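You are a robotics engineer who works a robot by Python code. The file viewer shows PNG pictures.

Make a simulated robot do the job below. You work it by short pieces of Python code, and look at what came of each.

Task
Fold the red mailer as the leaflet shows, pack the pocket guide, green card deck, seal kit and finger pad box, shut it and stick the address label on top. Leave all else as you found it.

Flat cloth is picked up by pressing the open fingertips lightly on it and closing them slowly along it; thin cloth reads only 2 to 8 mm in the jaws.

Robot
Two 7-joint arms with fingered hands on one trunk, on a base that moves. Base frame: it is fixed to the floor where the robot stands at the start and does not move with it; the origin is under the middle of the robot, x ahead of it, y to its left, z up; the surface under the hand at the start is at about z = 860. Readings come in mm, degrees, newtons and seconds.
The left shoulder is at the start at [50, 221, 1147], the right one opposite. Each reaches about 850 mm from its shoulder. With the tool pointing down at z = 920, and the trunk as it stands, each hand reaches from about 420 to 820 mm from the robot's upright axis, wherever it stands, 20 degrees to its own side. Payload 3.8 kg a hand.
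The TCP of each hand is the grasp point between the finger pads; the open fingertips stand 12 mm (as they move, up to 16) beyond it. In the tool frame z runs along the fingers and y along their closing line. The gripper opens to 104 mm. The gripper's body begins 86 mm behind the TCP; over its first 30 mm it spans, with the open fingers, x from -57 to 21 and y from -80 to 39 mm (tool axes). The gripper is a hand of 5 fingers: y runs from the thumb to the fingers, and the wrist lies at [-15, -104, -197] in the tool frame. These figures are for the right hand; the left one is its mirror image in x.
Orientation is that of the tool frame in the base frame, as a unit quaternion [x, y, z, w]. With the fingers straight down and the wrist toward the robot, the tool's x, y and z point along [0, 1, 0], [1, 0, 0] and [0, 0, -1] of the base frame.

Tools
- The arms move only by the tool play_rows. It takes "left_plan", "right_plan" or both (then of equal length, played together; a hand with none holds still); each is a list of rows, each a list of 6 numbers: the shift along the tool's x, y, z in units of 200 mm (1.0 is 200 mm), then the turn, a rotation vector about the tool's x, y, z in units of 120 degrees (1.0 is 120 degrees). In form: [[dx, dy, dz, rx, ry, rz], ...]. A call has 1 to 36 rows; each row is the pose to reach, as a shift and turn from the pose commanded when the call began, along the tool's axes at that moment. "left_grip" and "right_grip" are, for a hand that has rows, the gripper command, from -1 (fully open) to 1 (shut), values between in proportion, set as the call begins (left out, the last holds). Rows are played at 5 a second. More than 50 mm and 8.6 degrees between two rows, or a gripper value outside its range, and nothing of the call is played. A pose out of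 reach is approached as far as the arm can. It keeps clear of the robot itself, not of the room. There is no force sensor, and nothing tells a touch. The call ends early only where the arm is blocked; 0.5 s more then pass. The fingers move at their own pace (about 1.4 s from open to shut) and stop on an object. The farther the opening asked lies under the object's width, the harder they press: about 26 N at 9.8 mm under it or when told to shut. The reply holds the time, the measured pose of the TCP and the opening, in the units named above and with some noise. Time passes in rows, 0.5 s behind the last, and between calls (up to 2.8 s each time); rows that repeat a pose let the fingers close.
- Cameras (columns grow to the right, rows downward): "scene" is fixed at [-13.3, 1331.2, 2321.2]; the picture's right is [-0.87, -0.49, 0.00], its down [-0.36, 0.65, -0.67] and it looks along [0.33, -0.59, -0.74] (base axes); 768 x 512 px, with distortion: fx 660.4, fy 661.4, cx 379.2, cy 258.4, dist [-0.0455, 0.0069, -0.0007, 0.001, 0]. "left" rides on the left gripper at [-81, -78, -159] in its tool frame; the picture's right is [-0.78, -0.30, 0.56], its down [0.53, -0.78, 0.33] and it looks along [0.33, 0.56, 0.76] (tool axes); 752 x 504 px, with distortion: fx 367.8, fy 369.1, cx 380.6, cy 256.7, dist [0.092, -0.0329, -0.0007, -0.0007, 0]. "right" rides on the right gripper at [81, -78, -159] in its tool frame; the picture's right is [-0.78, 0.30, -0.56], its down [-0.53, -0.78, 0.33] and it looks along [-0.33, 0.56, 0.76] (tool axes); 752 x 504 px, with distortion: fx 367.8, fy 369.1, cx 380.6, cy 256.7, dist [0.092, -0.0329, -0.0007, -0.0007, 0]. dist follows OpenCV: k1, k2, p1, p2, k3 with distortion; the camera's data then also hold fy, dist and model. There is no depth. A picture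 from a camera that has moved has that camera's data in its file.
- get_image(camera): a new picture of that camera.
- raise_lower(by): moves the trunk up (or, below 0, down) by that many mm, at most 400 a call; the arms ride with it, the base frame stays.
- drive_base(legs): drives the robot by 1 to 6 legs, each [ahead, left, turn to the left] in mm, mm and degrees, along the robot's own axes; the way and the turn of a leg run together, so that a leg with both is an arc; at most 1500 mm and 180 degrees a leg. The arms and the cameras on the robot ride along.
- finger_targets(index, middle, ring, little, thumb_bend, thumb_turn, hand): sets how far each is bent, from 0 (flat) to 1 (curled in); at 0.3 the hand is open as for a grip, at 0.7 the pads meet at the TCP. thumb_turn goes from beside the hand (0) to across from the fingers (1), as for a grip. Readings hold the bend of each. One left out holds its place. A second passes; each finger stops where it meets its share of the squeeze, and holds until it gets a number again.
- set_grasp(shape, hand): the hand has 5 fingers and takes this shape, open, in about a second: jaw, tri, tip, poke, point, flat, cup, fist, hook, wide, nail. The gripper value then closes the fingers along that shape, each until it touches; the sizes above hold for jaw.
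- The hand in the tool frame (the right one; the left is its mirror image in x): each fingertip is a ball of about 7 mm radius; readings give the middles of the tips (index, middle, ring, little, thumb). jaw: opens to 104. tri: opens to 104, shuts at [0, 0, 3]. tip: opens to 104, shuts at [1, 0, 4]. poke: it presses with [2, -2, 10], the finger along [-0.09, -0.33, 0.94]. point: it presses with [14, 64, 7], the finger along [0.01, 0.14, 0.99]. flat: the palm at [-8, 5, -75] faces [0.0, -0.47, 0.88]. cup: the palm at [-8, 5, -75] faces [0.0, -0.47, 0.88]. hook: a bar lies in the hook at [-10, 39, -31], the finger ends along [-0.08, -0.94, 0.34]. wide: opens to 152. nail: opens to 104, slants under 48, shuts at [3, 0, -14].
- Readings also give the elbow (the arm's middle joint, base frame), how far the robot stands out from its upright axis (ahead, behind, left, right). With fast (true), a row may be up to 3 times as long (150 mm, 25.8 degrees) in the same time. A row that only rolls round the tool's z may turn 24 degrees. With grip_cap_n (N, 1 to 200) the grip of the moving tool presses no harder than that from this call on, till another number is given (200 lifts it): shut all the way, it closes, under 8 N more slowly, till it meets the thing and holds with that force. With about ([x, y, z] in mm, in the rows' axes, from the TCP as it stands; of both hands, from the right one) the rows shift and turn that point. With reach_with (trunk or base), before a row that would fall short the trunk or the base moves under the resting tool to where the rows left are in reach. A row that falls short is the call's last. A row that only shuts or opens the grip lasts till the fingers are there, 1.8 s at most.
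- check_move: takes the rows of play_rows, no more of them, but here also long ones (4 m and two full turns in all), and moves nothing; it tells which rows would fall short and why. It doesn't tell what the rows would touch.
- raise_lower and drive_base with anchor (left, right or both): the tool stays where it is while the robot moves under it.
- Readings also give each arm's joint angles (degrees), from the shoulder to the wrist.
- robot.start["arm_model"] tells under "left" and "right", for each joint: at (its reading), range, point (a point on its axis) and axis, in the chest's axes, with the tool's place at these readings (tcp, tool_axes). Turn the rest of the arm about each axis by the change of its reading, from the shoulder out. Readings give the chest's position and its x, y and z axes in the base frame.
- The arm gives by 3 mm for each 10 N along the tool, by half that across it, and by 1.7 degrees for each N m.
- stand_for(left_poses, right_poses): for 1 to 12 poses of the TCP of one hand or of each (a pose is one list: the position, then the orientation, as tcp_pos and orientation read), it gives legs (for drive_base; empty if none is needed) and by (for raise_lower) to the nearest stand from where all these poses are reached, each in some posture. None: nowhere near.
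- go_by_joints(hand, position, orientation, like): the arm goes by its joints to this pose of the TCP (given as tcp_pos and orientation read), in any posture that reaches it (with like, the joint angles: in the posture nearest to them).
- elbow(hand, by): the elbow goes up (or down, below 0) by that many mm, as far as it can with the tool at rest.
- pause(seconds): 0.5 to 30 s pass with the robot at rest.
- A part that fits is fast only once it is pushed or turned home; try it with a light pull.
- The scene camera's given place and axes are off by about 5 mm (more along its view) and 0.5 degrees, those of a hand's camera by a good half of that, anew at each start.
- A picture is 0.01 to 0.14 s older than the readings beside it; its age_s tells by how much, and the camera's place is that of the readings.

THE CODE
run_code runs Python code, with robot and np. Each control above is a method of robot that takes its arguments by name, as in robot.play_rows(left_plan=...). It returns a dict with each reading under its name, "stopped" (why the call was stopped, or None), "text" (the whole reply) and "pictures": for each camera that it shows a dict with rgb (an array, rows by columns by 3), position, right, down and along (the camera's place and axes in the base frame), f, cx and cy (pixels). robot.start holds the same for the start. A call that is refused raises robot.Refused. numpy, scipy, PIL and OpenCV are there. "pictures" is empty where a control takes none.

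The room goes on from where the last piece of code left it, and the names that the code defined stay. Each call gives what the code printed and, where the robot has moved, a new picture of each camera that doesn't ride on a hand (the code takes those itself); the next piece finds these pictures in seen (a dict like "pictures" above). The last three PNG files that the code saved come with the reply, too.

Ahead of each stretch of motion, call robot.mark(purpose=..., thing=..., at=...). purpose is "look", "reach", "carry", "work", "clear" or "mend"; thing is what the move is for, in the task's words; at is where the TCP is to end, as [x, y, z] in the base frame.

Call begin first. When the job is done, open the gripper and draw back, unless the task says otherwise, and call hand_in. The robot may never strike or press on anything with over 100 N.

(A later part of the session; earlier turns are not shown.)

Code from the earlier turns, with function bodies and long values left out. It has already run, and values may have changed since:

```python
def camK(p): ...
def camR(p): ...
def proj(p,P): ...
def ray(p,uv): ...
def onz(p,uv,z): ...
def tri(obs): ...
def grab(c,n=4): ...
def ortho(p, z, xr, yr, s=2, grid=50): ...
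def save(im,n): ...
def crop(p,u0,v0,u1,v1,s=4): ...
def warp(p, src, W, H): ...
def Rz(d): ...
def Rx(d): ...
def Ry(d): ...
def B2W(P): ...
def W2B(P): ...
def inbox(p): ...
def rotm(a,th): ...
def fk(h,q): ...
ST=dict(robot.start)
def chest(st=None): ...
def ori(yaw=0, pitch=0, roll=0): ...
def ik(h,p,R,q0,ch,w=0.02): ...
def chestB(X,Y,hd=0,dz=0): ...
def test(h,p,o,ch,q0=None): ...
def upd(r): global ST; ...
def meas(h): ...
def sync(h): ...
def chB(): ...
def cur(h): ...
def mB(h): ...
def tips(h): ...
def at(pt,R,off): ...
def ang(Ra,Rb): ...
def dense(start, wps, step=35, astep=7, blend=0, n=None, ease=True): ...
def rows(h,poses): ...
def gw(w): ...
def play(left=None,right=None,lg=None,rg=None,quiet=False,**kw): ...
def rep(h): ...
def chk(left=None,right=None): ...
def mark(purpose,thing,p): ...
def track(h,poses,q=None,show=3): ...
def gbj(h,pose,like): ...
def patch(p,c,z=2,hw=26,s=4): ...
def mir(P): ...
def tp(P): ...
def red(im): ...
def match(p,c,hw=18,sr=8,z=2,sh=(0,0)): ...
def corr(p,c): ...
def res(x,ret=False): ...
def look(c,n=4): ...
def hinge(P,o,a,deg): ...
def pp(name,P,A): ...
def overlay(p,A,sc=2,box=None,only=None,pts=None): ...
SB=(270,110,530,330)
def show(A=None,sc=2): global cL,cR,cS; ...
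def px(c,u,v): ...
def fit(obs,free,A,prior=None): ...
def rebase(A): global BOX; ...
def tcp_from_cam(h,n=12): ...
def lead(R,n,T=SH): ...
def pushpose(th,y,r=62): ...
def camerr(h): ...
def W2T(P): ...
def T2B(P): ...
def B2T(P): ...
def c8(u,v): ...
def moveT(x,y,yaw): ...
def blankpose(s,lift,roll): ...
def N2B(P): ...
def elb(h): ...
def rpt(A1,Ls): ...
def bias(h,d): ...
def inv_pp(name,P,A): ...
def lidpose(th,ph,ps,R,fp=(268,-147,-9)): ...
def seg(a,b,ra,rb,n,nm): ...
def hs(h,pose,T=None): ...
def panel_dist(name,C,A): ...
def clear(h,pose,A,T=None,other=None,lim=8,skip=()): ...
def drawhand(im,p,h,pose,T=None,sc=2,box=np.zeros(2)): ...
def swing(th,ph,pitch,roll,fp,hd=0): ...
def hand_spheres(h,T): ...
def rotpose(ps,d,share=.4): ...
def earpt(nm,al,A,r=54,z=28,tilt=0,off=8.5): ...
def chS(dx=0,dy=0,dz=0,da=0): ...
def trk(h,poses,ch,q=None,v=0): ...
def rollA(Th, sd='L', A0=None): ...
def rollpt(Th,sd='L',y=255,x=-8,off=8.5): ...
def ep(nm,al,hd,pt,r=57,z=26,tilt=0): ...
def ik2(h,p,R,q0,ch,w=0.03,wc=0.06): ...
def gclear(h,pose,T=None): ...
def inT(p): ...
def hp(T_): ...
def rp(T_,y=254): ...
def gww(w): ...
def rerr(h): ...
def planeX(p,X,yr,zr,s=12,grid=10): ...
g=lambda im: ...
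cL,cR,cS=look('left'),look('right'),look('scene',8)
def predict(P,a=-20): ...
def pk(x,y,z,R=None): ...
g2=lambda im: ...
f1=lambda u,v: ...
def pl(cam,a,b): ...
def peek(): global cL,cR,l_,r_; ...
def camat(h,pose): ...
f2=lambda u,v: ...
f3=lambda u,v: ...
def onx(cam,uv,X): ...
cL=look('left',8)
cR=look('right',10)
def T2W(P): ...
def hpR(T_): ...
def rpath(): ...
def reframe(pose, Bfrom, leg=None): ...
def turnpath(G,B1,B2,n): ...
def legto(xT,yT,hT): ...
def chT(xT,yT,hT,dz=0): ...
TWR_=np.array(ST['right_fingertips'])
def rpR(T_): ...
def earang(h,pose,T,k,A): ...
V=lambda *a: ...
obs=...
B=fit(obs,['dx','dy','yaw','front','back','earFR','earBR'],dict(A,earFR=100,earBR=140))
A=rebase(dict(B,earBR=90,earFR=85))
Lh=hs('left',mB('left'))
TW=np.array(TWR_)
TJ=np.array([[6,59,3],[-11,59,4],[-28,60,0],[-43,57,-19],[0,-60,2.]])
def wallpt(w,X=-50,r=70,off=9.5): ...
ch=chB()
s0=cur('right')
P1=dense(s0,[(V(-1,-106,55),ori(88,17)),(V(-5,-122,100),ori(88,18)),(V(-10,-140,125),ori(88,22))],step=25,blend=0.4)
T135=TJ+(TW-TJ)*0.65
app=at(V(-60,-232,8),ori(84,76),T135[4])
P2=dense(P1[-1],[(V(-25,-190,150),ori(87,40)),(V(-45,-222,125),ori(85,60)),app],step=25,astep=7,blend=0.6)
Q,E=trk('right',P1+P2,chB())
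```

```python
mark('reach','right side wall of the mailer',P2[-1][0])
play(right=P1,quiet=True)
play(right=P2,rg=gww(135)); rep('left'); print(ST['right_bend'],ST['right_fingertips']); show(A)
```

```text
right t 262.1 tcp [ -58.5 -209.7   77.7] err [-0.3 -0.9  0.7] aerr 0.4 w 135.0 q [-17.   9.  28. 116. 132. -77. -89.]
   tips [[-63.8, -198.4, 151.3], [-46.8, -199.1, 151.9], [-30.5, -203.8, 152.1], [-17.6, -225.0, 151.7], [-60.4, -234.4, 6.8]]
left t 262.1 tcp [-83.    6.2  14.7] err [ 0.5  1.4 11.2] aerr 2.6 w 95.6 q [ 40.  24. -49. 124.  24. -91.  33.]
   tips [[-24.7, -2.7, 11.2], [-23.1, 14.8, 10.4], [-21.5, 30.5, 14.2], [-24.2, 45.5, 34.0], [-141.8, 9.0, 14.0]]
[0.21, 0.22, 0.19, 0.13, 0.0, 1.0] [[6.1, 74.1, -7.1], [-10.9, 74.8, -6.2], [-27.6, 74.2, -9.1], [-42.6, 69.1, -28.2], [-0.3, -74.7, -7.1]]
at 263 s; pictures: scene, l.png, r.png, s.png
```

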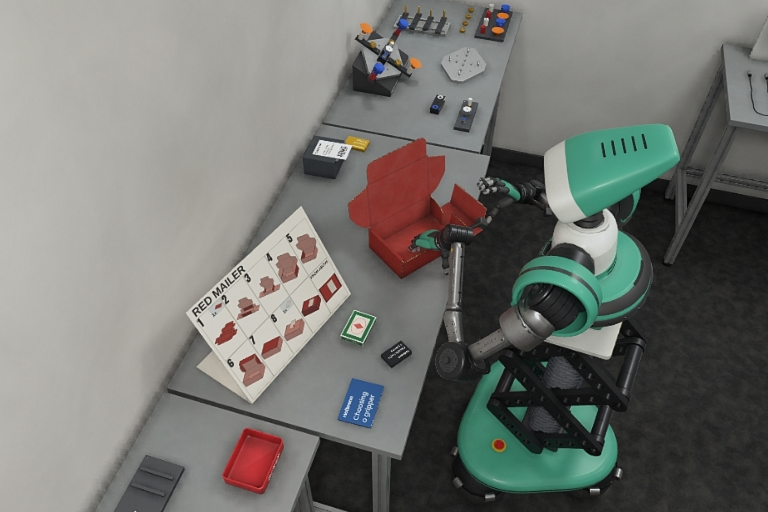

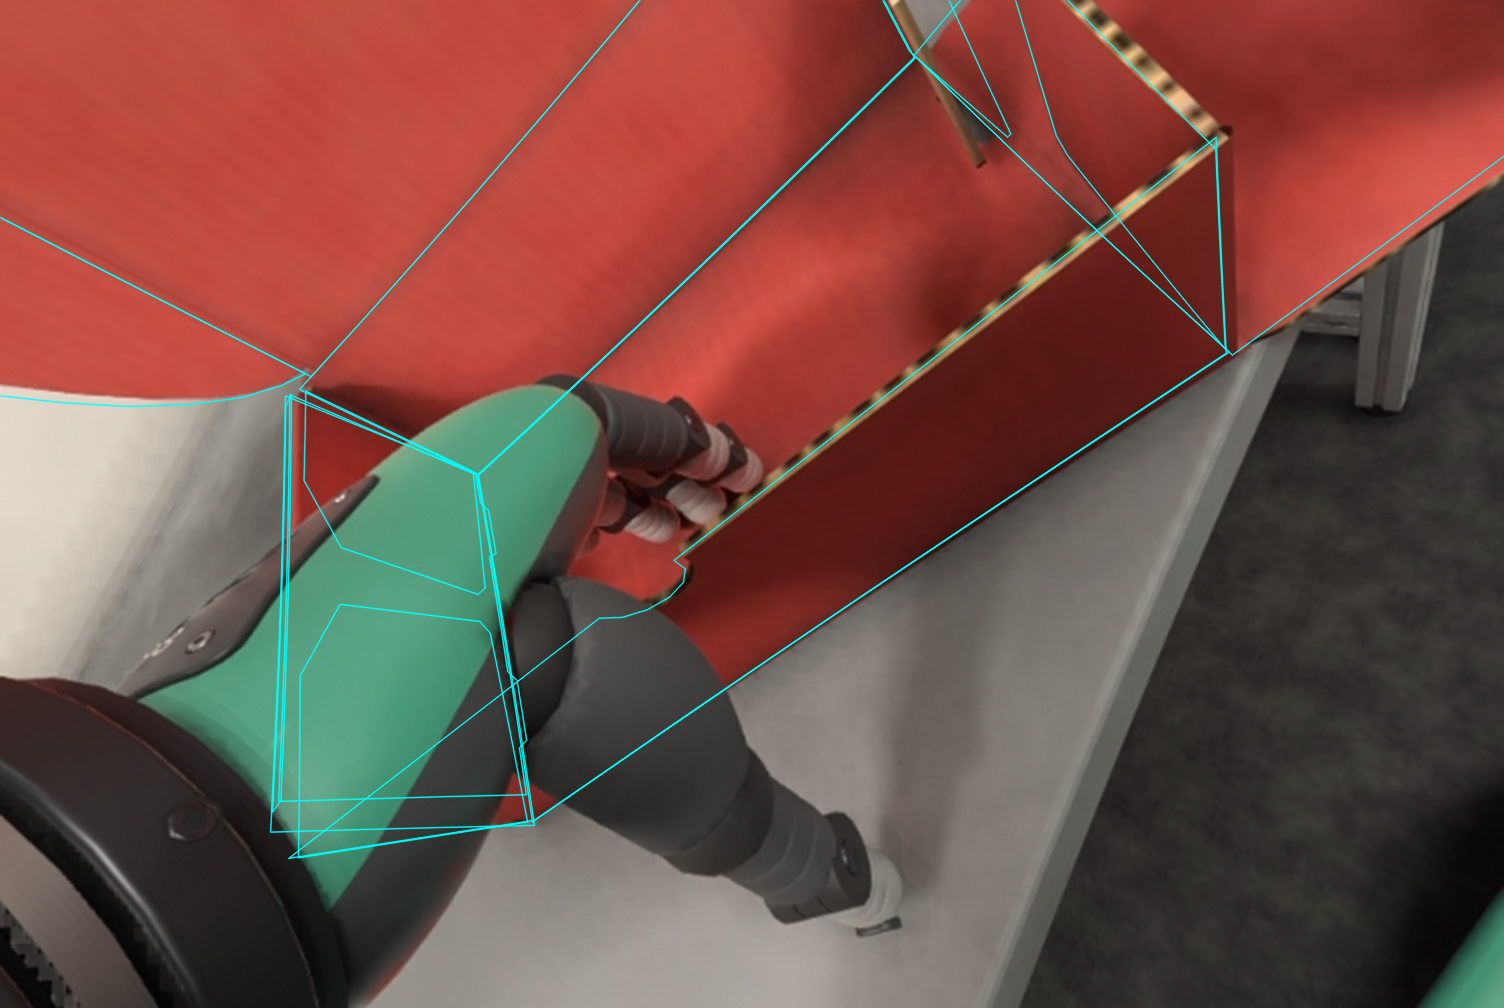

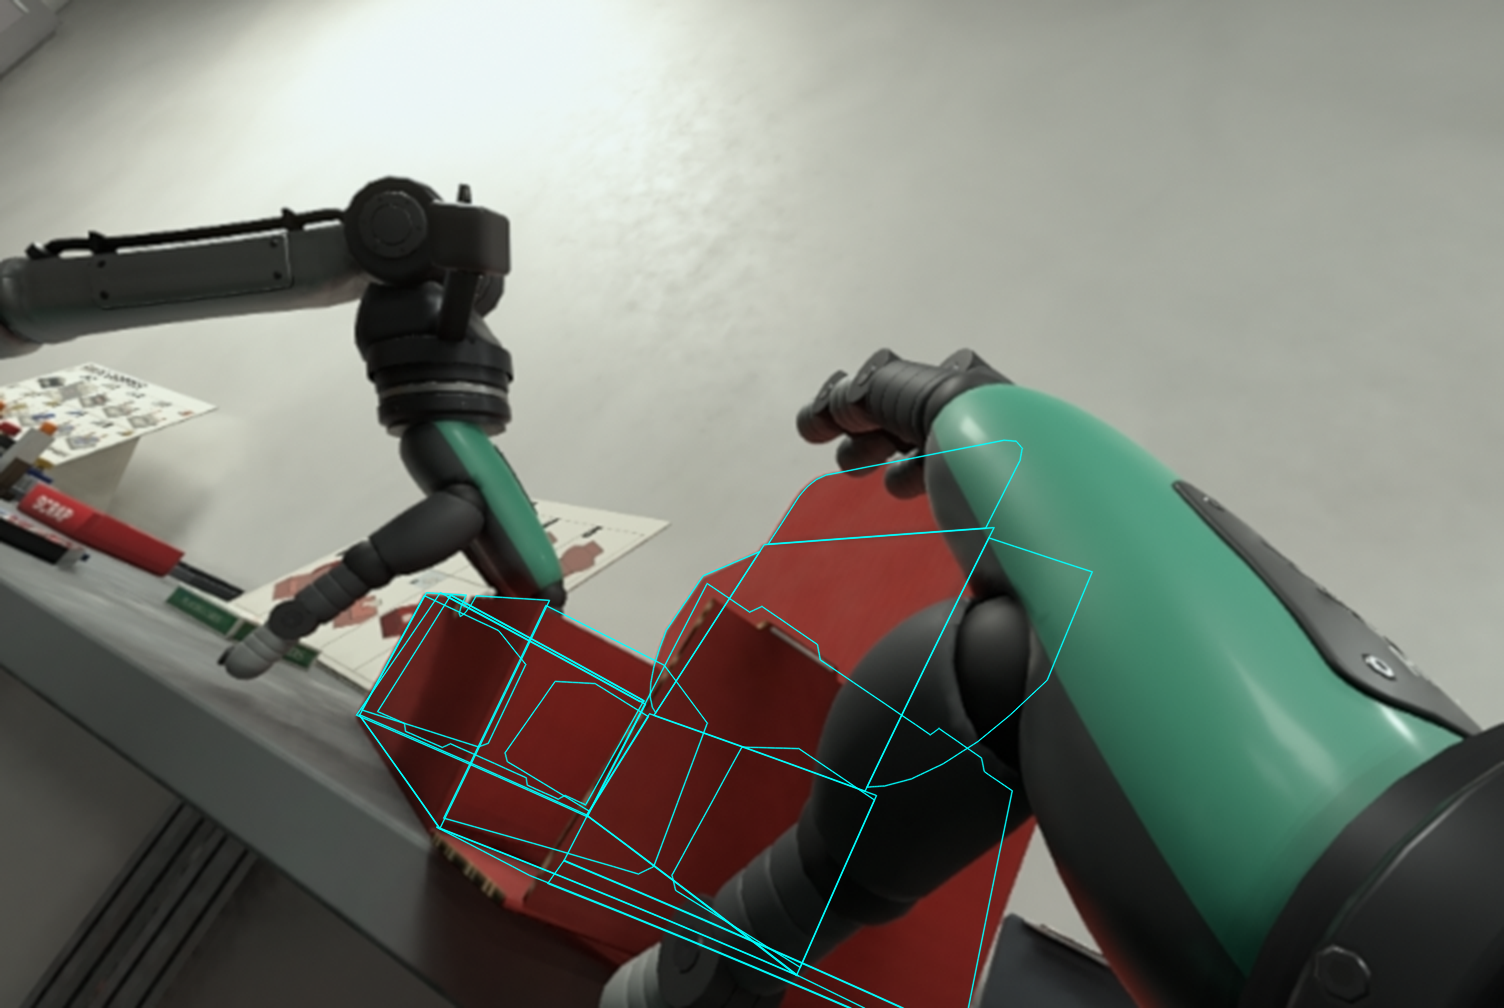

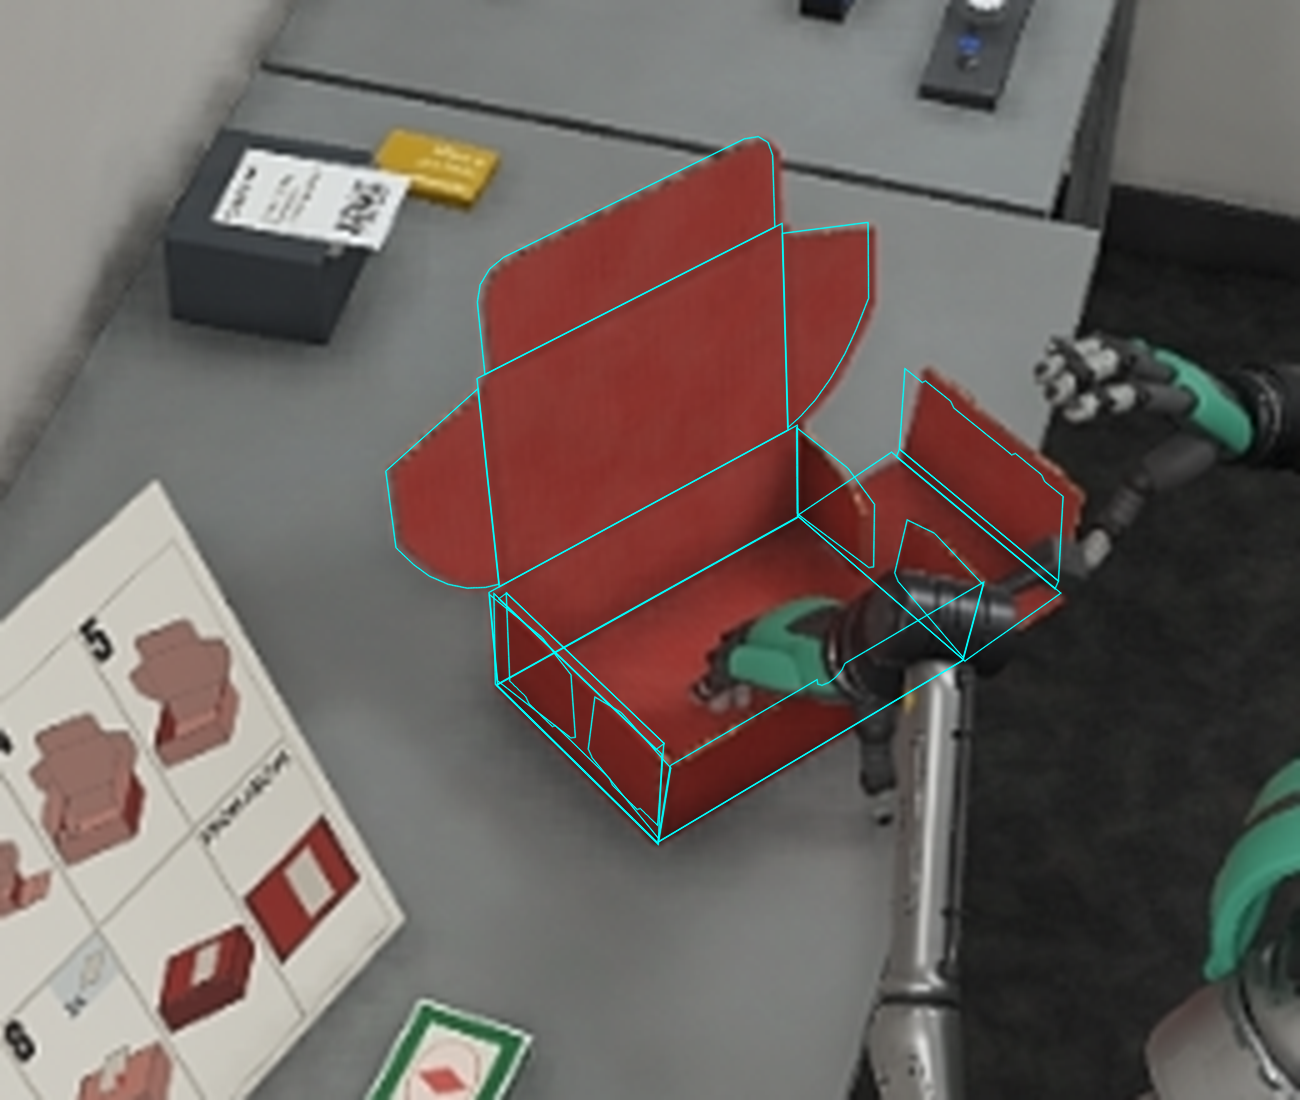

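```python
obs=[('s','base',(-77.5,121),(656,846)),('s','dustR',(273,-176.5),(876,230)),('s','dustL',(273,176.5),(388,470)),('s','innerR',(71,-276.5),(924,368)),('s','innerR',(-71,-276.5),(1084,494)),
('l','base',(-78.5,-119),(1240,350)),('l','front',(-152,-118),(1227,135)),('l','back',(151.5,118),(304,383)),('l','earBR',(84,-190.5),(980,162)),('l','front',(-152,-10.5),(680,552)),
('r','front',(-152,-118),(548,602)),('r','innerR',(-71,-276.5),(714,598)),('r','sideR',(-78.5,-197),(505,900))]
B=fit(obs,['dx','dy','yaw','front','back','earBR','sideR','innerR'],dict(A,earBR=97,sideR=3))
A=rebase(B)
E_=np.array([T2B(V(-133,y,-0.7)) for y in np.arange(-160,200,20.)])
save(overlay(cR,A,2,pts=E_),'r');save(overlay(cL,A,2,pts=E_),'l')
print(tips('right')[4],pp('sideR',[[-60,-197]],A),[round(B2T(V(-60,y,0))[0]+133) for y in(-180,-195,-215)])
```

```text
{'dx': 0.5, 'dy': -2.1, 'yaw': -0.8, 'front': 84.1, 'back': 85.2, 'earBR': 99.4, 'sideR': 3.3, 'innerR': 19.9} res [-0.6 -1.   0.1 -1.4  0.4 -0.6 -0.  -0.2 -0.9  0.4  1.4  1.3 -0.2 -0.6 -0.1 -0.9  0.4  0.6 -1.9  1.1  0.  -1.6  0.2  0.1  1.6  0.7]
BOX {'o': array([558.11, 100.31, 860.  ]), 'a': np.float64(-23.69796011508422)}
[ -57.81 -233.01    6.84] [[ -60.   -196.85    5.54]] [-17, -26, -38]
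at 263 s; pictures: r.png, l.png
```

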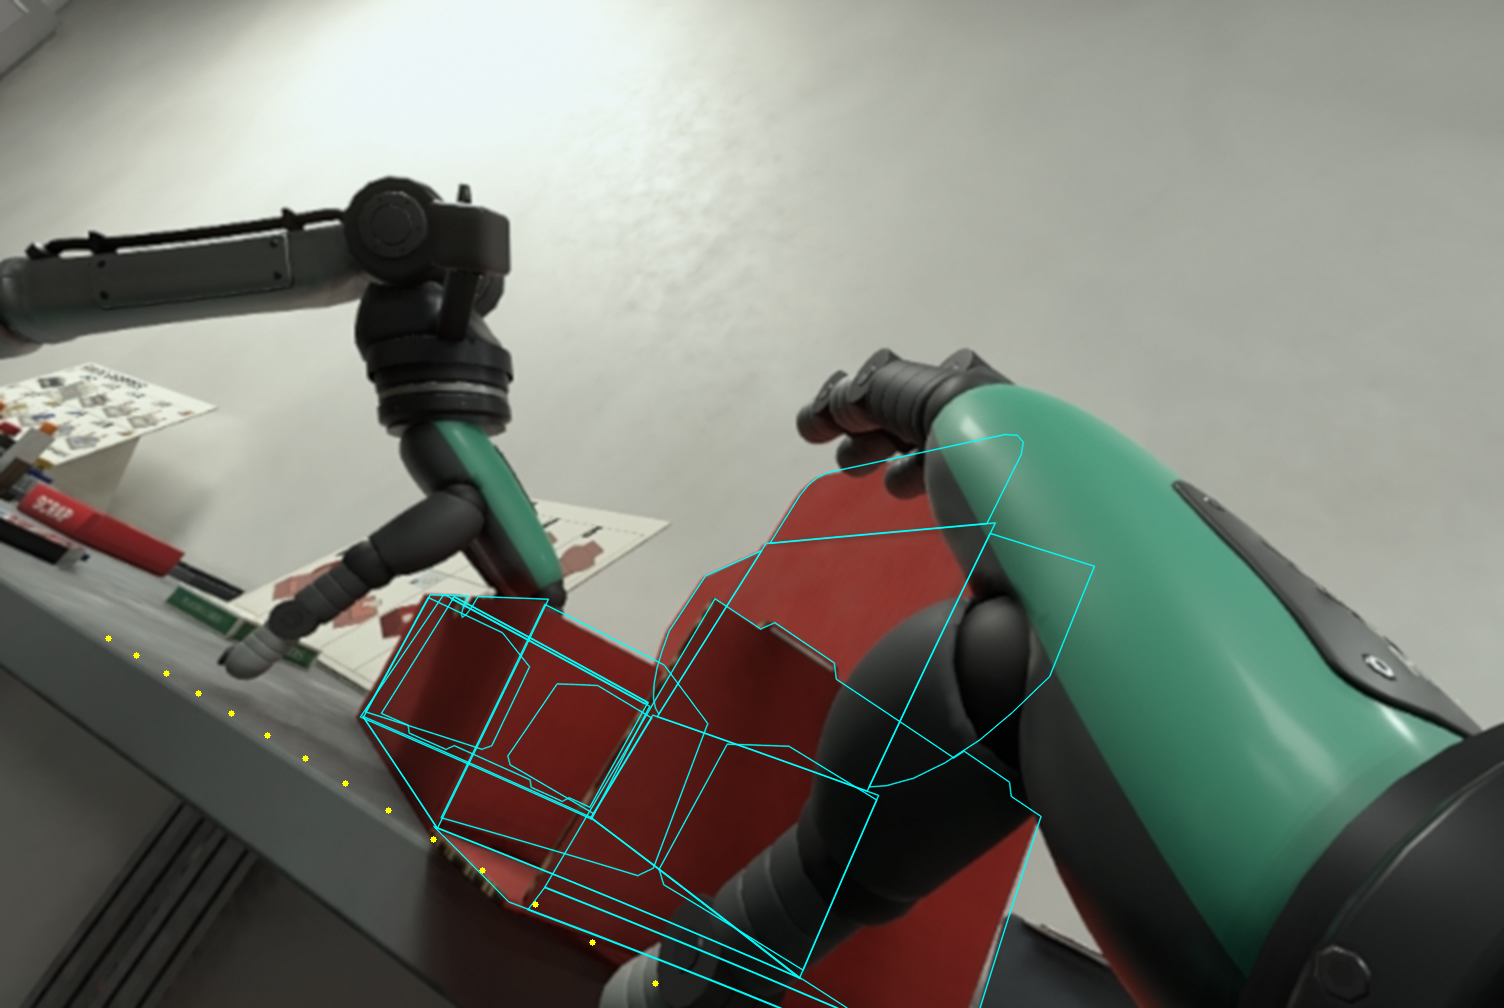

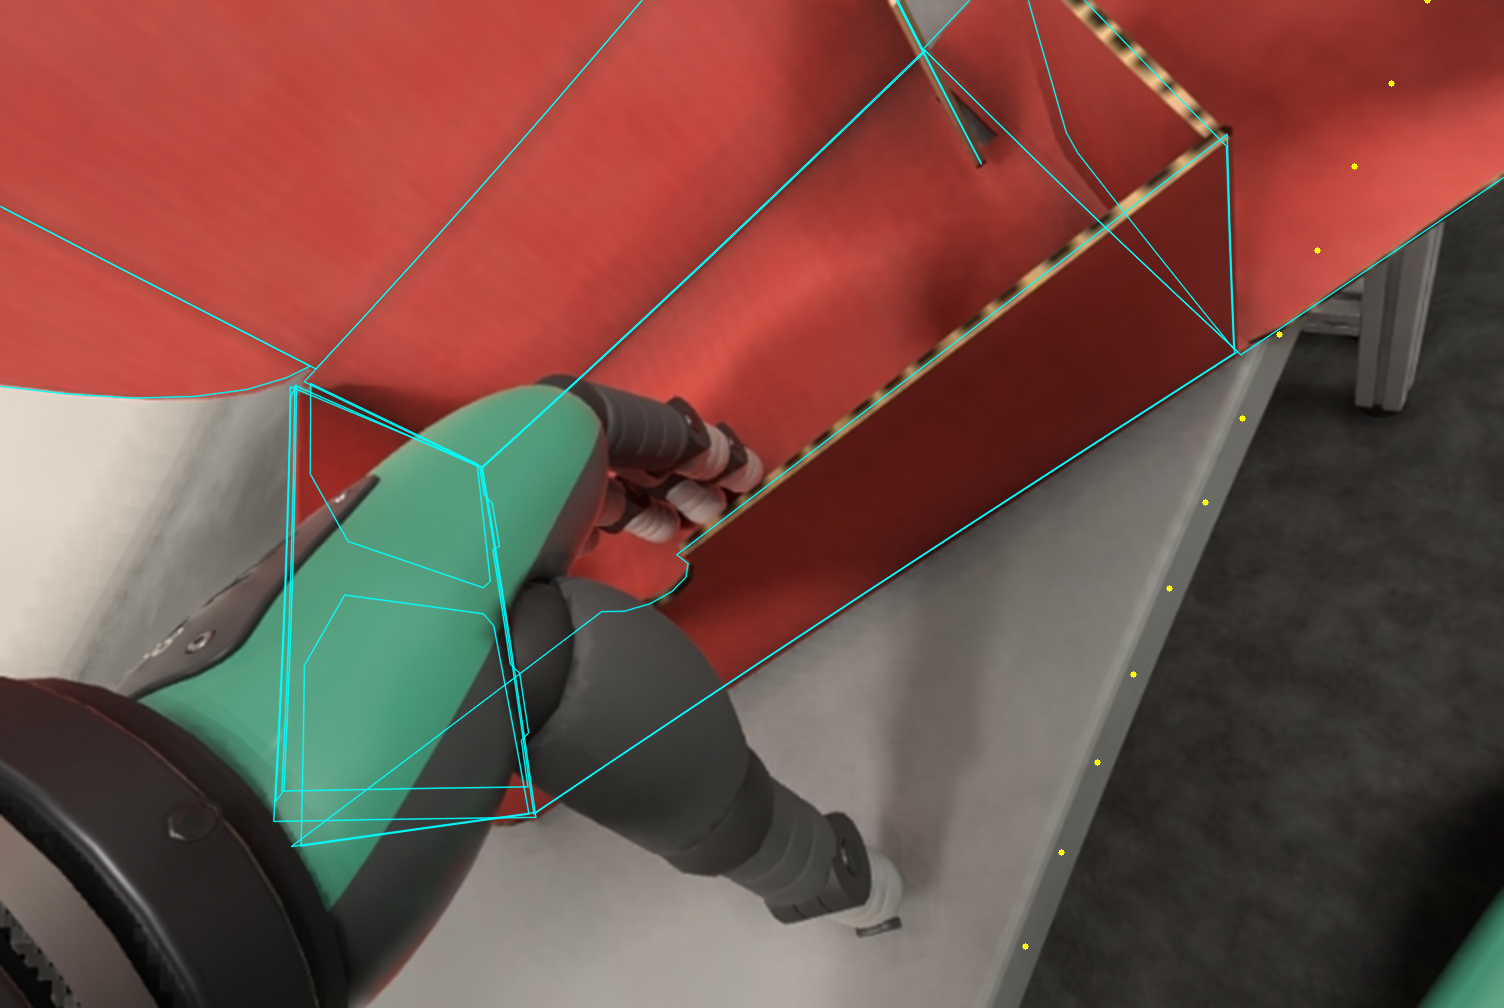

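```python
Lh=hs('left',mB('left')); T0=np.array(ST['right_fingertips'])
def wallang(pose,T,A):
    C,r,n=hs('right',pose,T); th=np.array([k.startswith('thumb') for k in n])
    for w in np.arange(100,-3,-1.):
        B=dict(A,sideR=w)
        for k in('sideR','stripR'):
            d,z=panel_dist(k,C[th],B); d=d-r[th]
            if d.min()<0: return w,np.array(n)[th][d.argmin()],k
    return (A['sideR'],None,None)
def lp(w): return at(wallpt(w,np.interp(w,[0,20,60],[-54,-52,-38]),np.interp(w,[0,30,60],[66,66,64]),9.5),ori(np.interp(w,[0,60],[84,87]),np.interp(w,[-5,25,45,62],[78,68,56,44])),T0[4])
W=[at(V(-56,-214,-13),ori(84,78),T0[4]),lp(-6)]+[lp(w) for w in (5,15,25,35,45,55,60)]
for q in W:
    w=wallang(q,T0,A); print(q[0].round(),(q[0]+q[1]@T0[4]).round(),w,clear('right',q,dict(A,sideR=w[0]+1),T0,Lh,6,skip=('sideR','stripR')), round(B2T(q[0]+q[1]@T0[4])[0]+133))
Q,E=trk('right',W,chB());print(E.max(),Q.round())
```

```text
[ -54. -192.   59.] [ -56. -214.  -13.] (np.float64(3.3390779442731997), None, None) {} -34
[ -52. -162.   56.] [ -54. -185.  -15.] (np.float64(9.0), np.str_('thumbM'), 'sideR') {'thumbM>innerR-': 3} -15
[ -51. -160.   67.] [ -54. -187.   -3.] (np.float64(16.0), np.str_('thumbM'), 'sideR') {'thumbM>innerR-': 3} -16
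[ -50. -156.   77.] [ -52. -186.    9.] (np.float64(24.0), np.str_('thumbM'), 'sideR') {'thumbM>innerR-': 4} -15
[ -48. -149.   87.] [ -50. -184.   20.] (np.float64(32.0), np.str_('thumbM'), 'sideR') {'thumbM>innerR-': 5} -11
[ -44. -138.   94.] [ -47. -179.   31.] (np.float64(41.0), np.str_('thumbM'), 'sideR') {'thumbM>innerR-': 5} -6
[ -40. -125.   98.] [ -43. -173.   40.] (np.float64(50.0), np.str_('thumbM'), 'sideR') {'thumbM>innerR-': 5} 1
[ -37. -110.  100.] [ -40. -165.   48.] (np.float64(60.0), np.str_('thumbM'), 'sideR') {} 9
[ -35. -103.  100.] [ -38. -160.   52.] (np.float64(64.0), np.str_('thumbM'), 'sideR') {'thumbM>innerR-': 5} 13
0.0038230689269075405 [[-16.   7.  25. 112. 130. -78. -93.]
 [-14.   5.  21. 112. 127. -75. -94.]
 [-14.   7.  21. 116. 125. -72. -90.]
 [-14.  10.  20. 119. 122. -69. -86.]
 [-14.  12.  20. 121. 119. -67. -81.]
 [-12.  17.  18. 124. 114. -63. -74.]
 [ -9.  22.  16. 127. 107. -60. -66.]
 [ -5.  27.  12. 128.  99. -58. -56.]
 [ -2.  30.  10. 129.  95. -58. -51.]]
at 263 s; pictures: none, as the robot has not moved
```

```python
P=dense(cur('right'),W,step=13,astep=4,blend=0.4); print(len(P))
mark('work','right side wall of the mailer',P[-1][0])
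play(right=P); rep('left'); print(ST['right_bend']); show(dict(A,sideR=64))
```

```text
14
right t 265.9 tcp [ -34.6 -104.1  101.8] err [ 0.7 -1.3  1.9] aerr 0.3 w 134.4 q [ -5.  42.   7. 129. 103. -47. -53.]
   tips [[-38.2, -56.9, 159.5], [-21.2, -56.7, 159.5], [-4.6, -60.1, 161.1], [9.3, -78.1, 170.9], [-39.2, -161.8, 53.9]]
left t 265.9 tcp [-84.    7.3  14.7] err [ 0.   1.5 11.2] aerr 2.6 w 95.6 q [ 40.  24. -49. 124.  24. -91.  33.]
   tips [[-25.7, -0.7, 11.2], [-24.4, 16.8, 10.4], [-22.9, 32.5, 14.2], [-25.9, 47.6, 34.0], [-142.9, 9.3, 14.0]]
[0.21, 0.22, 0.19, 0.13, 0.0, 1.0]
at 266 s; pictures: scene, l.png, r.png, s.png
```

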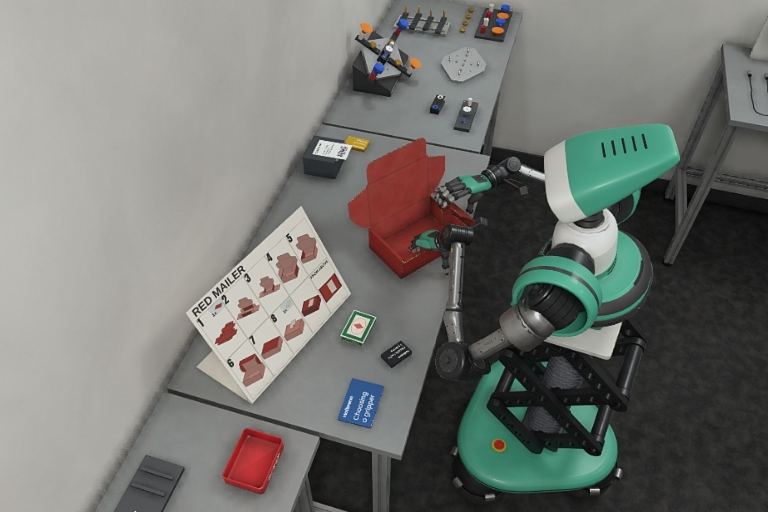

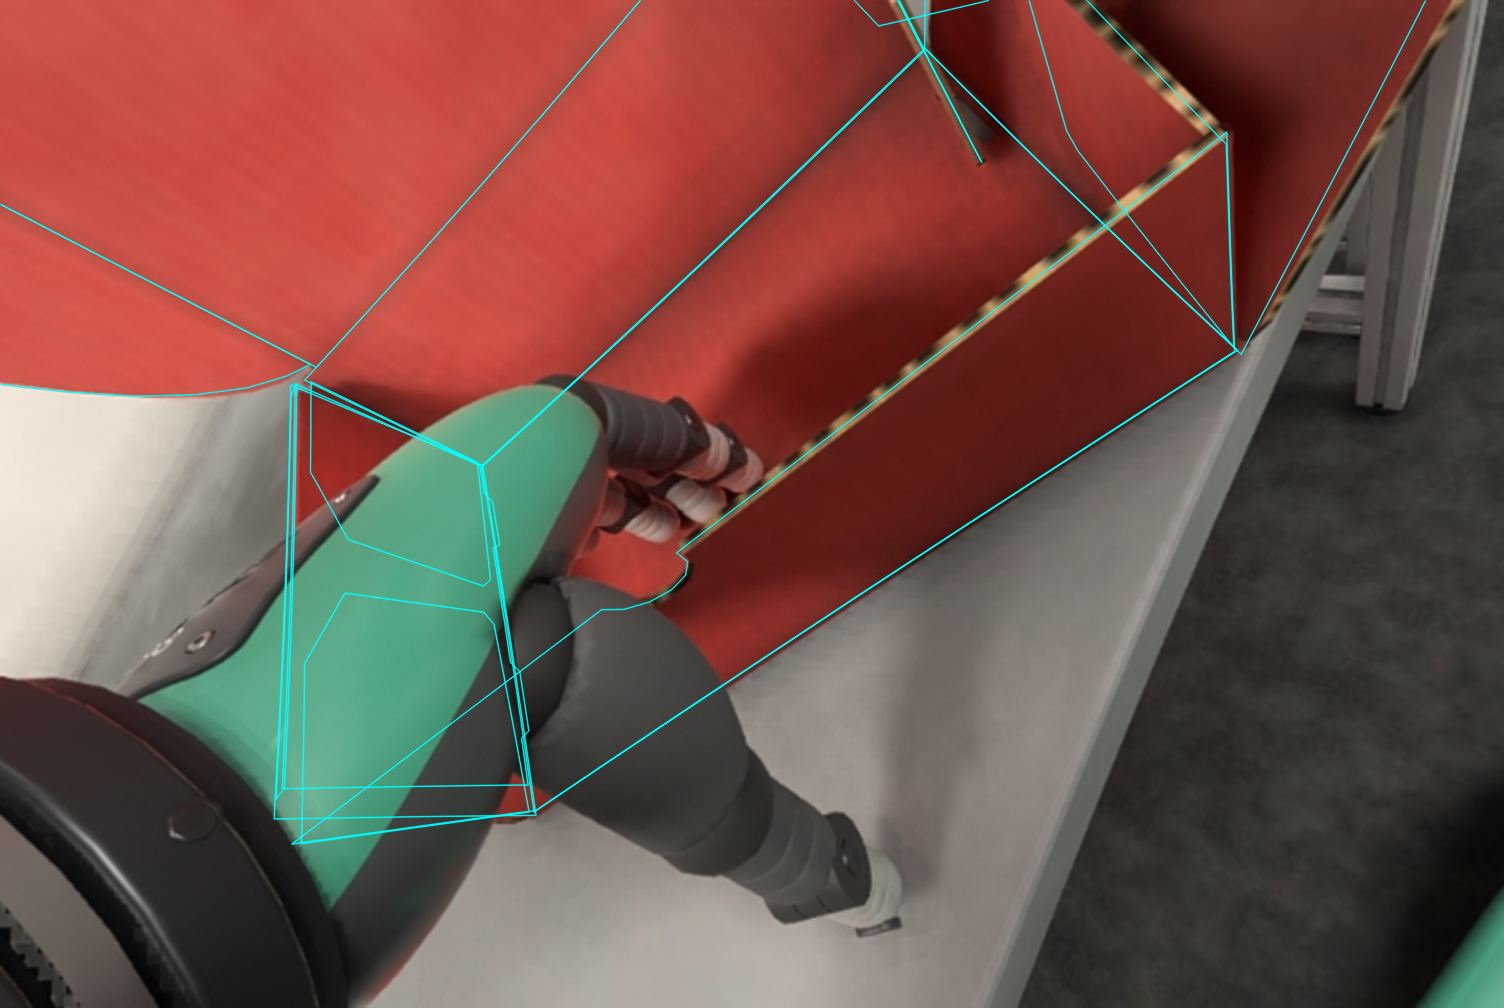

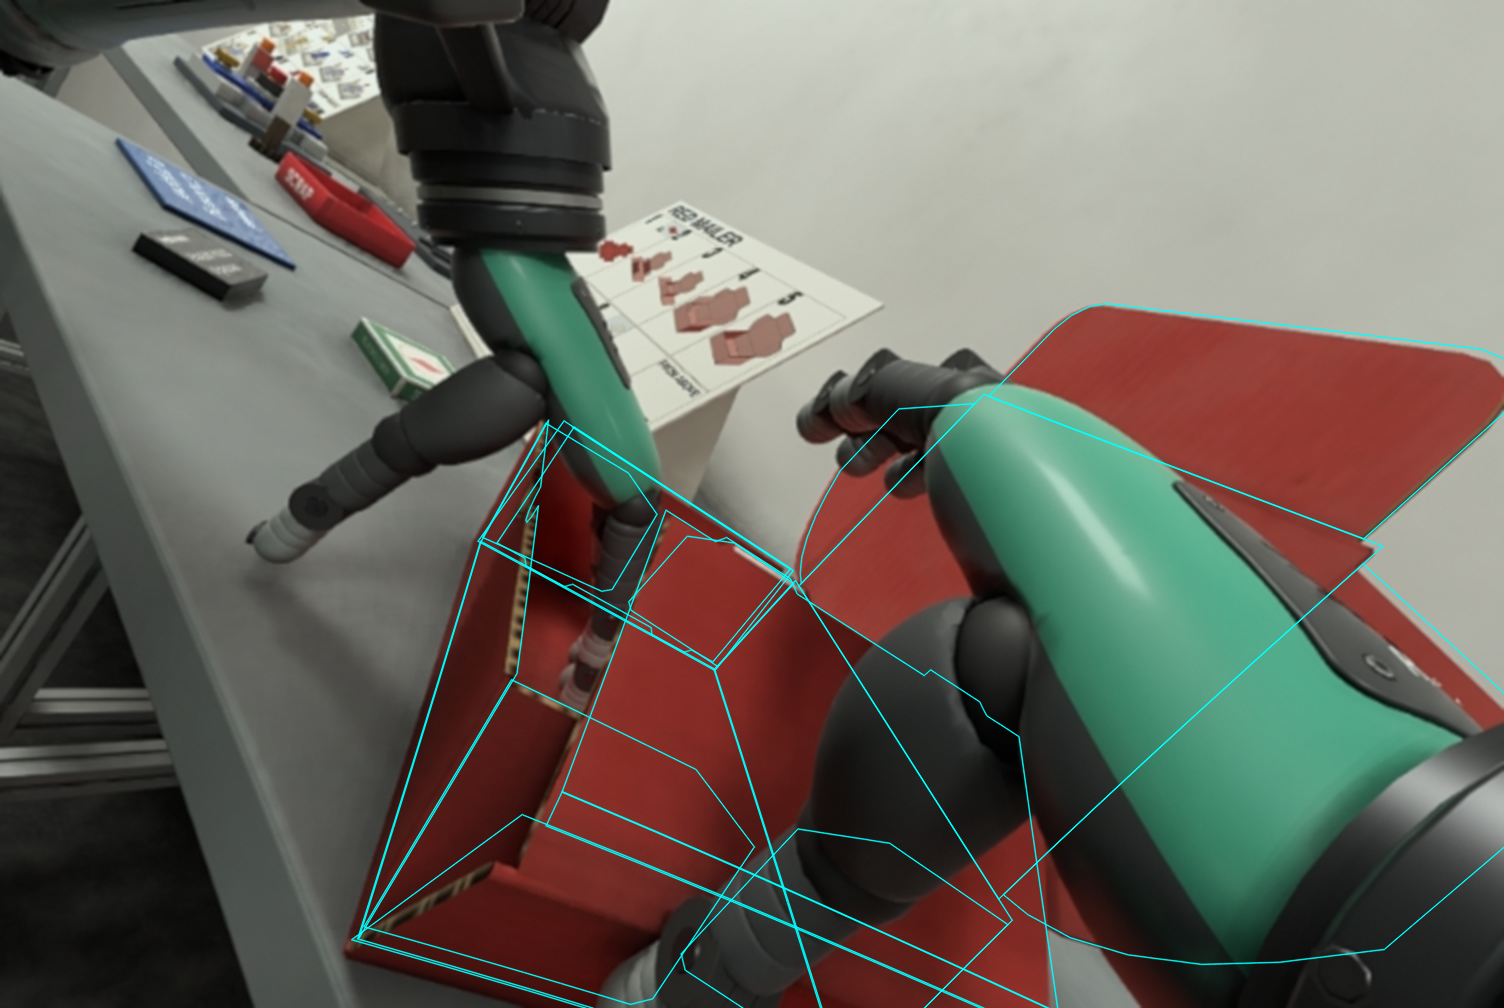

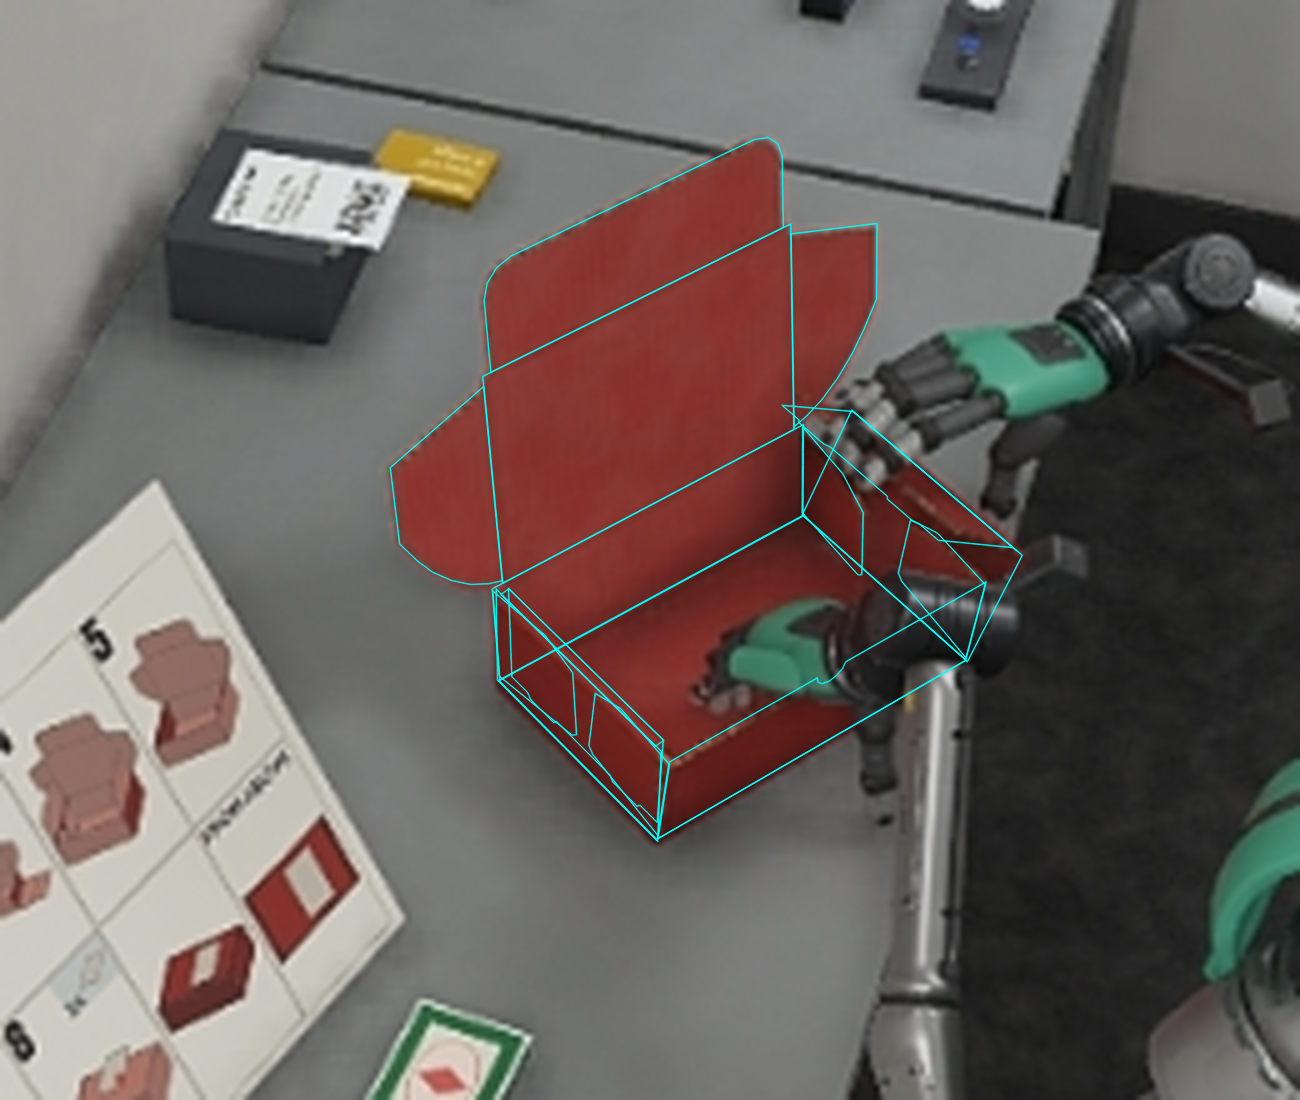

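```python
T5=np.array([2,-33,5.])
Pa=at(V(-32,-131.5,58),ori(89,29),T5); print(Pa[0],Pa[0]+Pa[1]@T0[4],wallang(Pa,T0,A))
P=dense(cur('right'),[Pa],step=10,astep=4.5)
mark('work','right side wall of the mailer',P[-1][0])
play(right=P)
r=upd(robot.finger_targets(thumb_bend=.5,hand='right')); rep('right'); rep('left'); print(ST['right_bend'],ST['right_fingertips'][4]); show(dict(A,sideR=88))
```

```text
[ -29.54 -105.1    78.37] [ -30.44 -173.87   48.37] (np.float64(57.0), np.str_('thumbM'), 'sideR')
right t 268.4 tcp [ -27.8 -104.5   80.3] err [1.8 0.6 1.9] aerr 0.3 w 134.9 q [  8.  54.  -3. 128.  93. -51. -36.]
   tips [[-32.9, -42.9, 122.3], [-15.9, -42.2, 121.9], [0.7, -44.4, 124.3], [15.4, -58.4, 138.6], [-29.1, -174.8, 50.6]]
right t 269.5 tcp [ -28.8 -104.8   79.6] err [0.7 0.3 1.2] aerr 0.5 w 132.7 q [  7.  54.  -3. 128.  92. -51. -36.]
   tips [[-33.5, -43.2, 121.6], [-16.5, -42.6, 121.2], [0.1, -45.0, 123.5], [15.4, -59.6, 139.0], [-16.8, -170.6, 50.1]]
left t 269.5 tcp [-83.8   7.   14. ] err [ 0.3  1.2 10.5] aerr 2.4 w 94.8 q [ 40.  24. -49. 124.  24. -91.  33.]
   tips [[-25.5, -1.1, 10.3], [-24.1, 16.4, 9.6], [-22.6, 32.1, 13.3], [-25.5, 47.1, 33.1], [-142.7, 9.0, 13.4]]
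[0.21, 0.22, 0.19, 0.12, 0.08, 1.0] [-13.5, -71.6, -5.7]
at 270 s; pictures: scene, l.png, r.png, s.png
```

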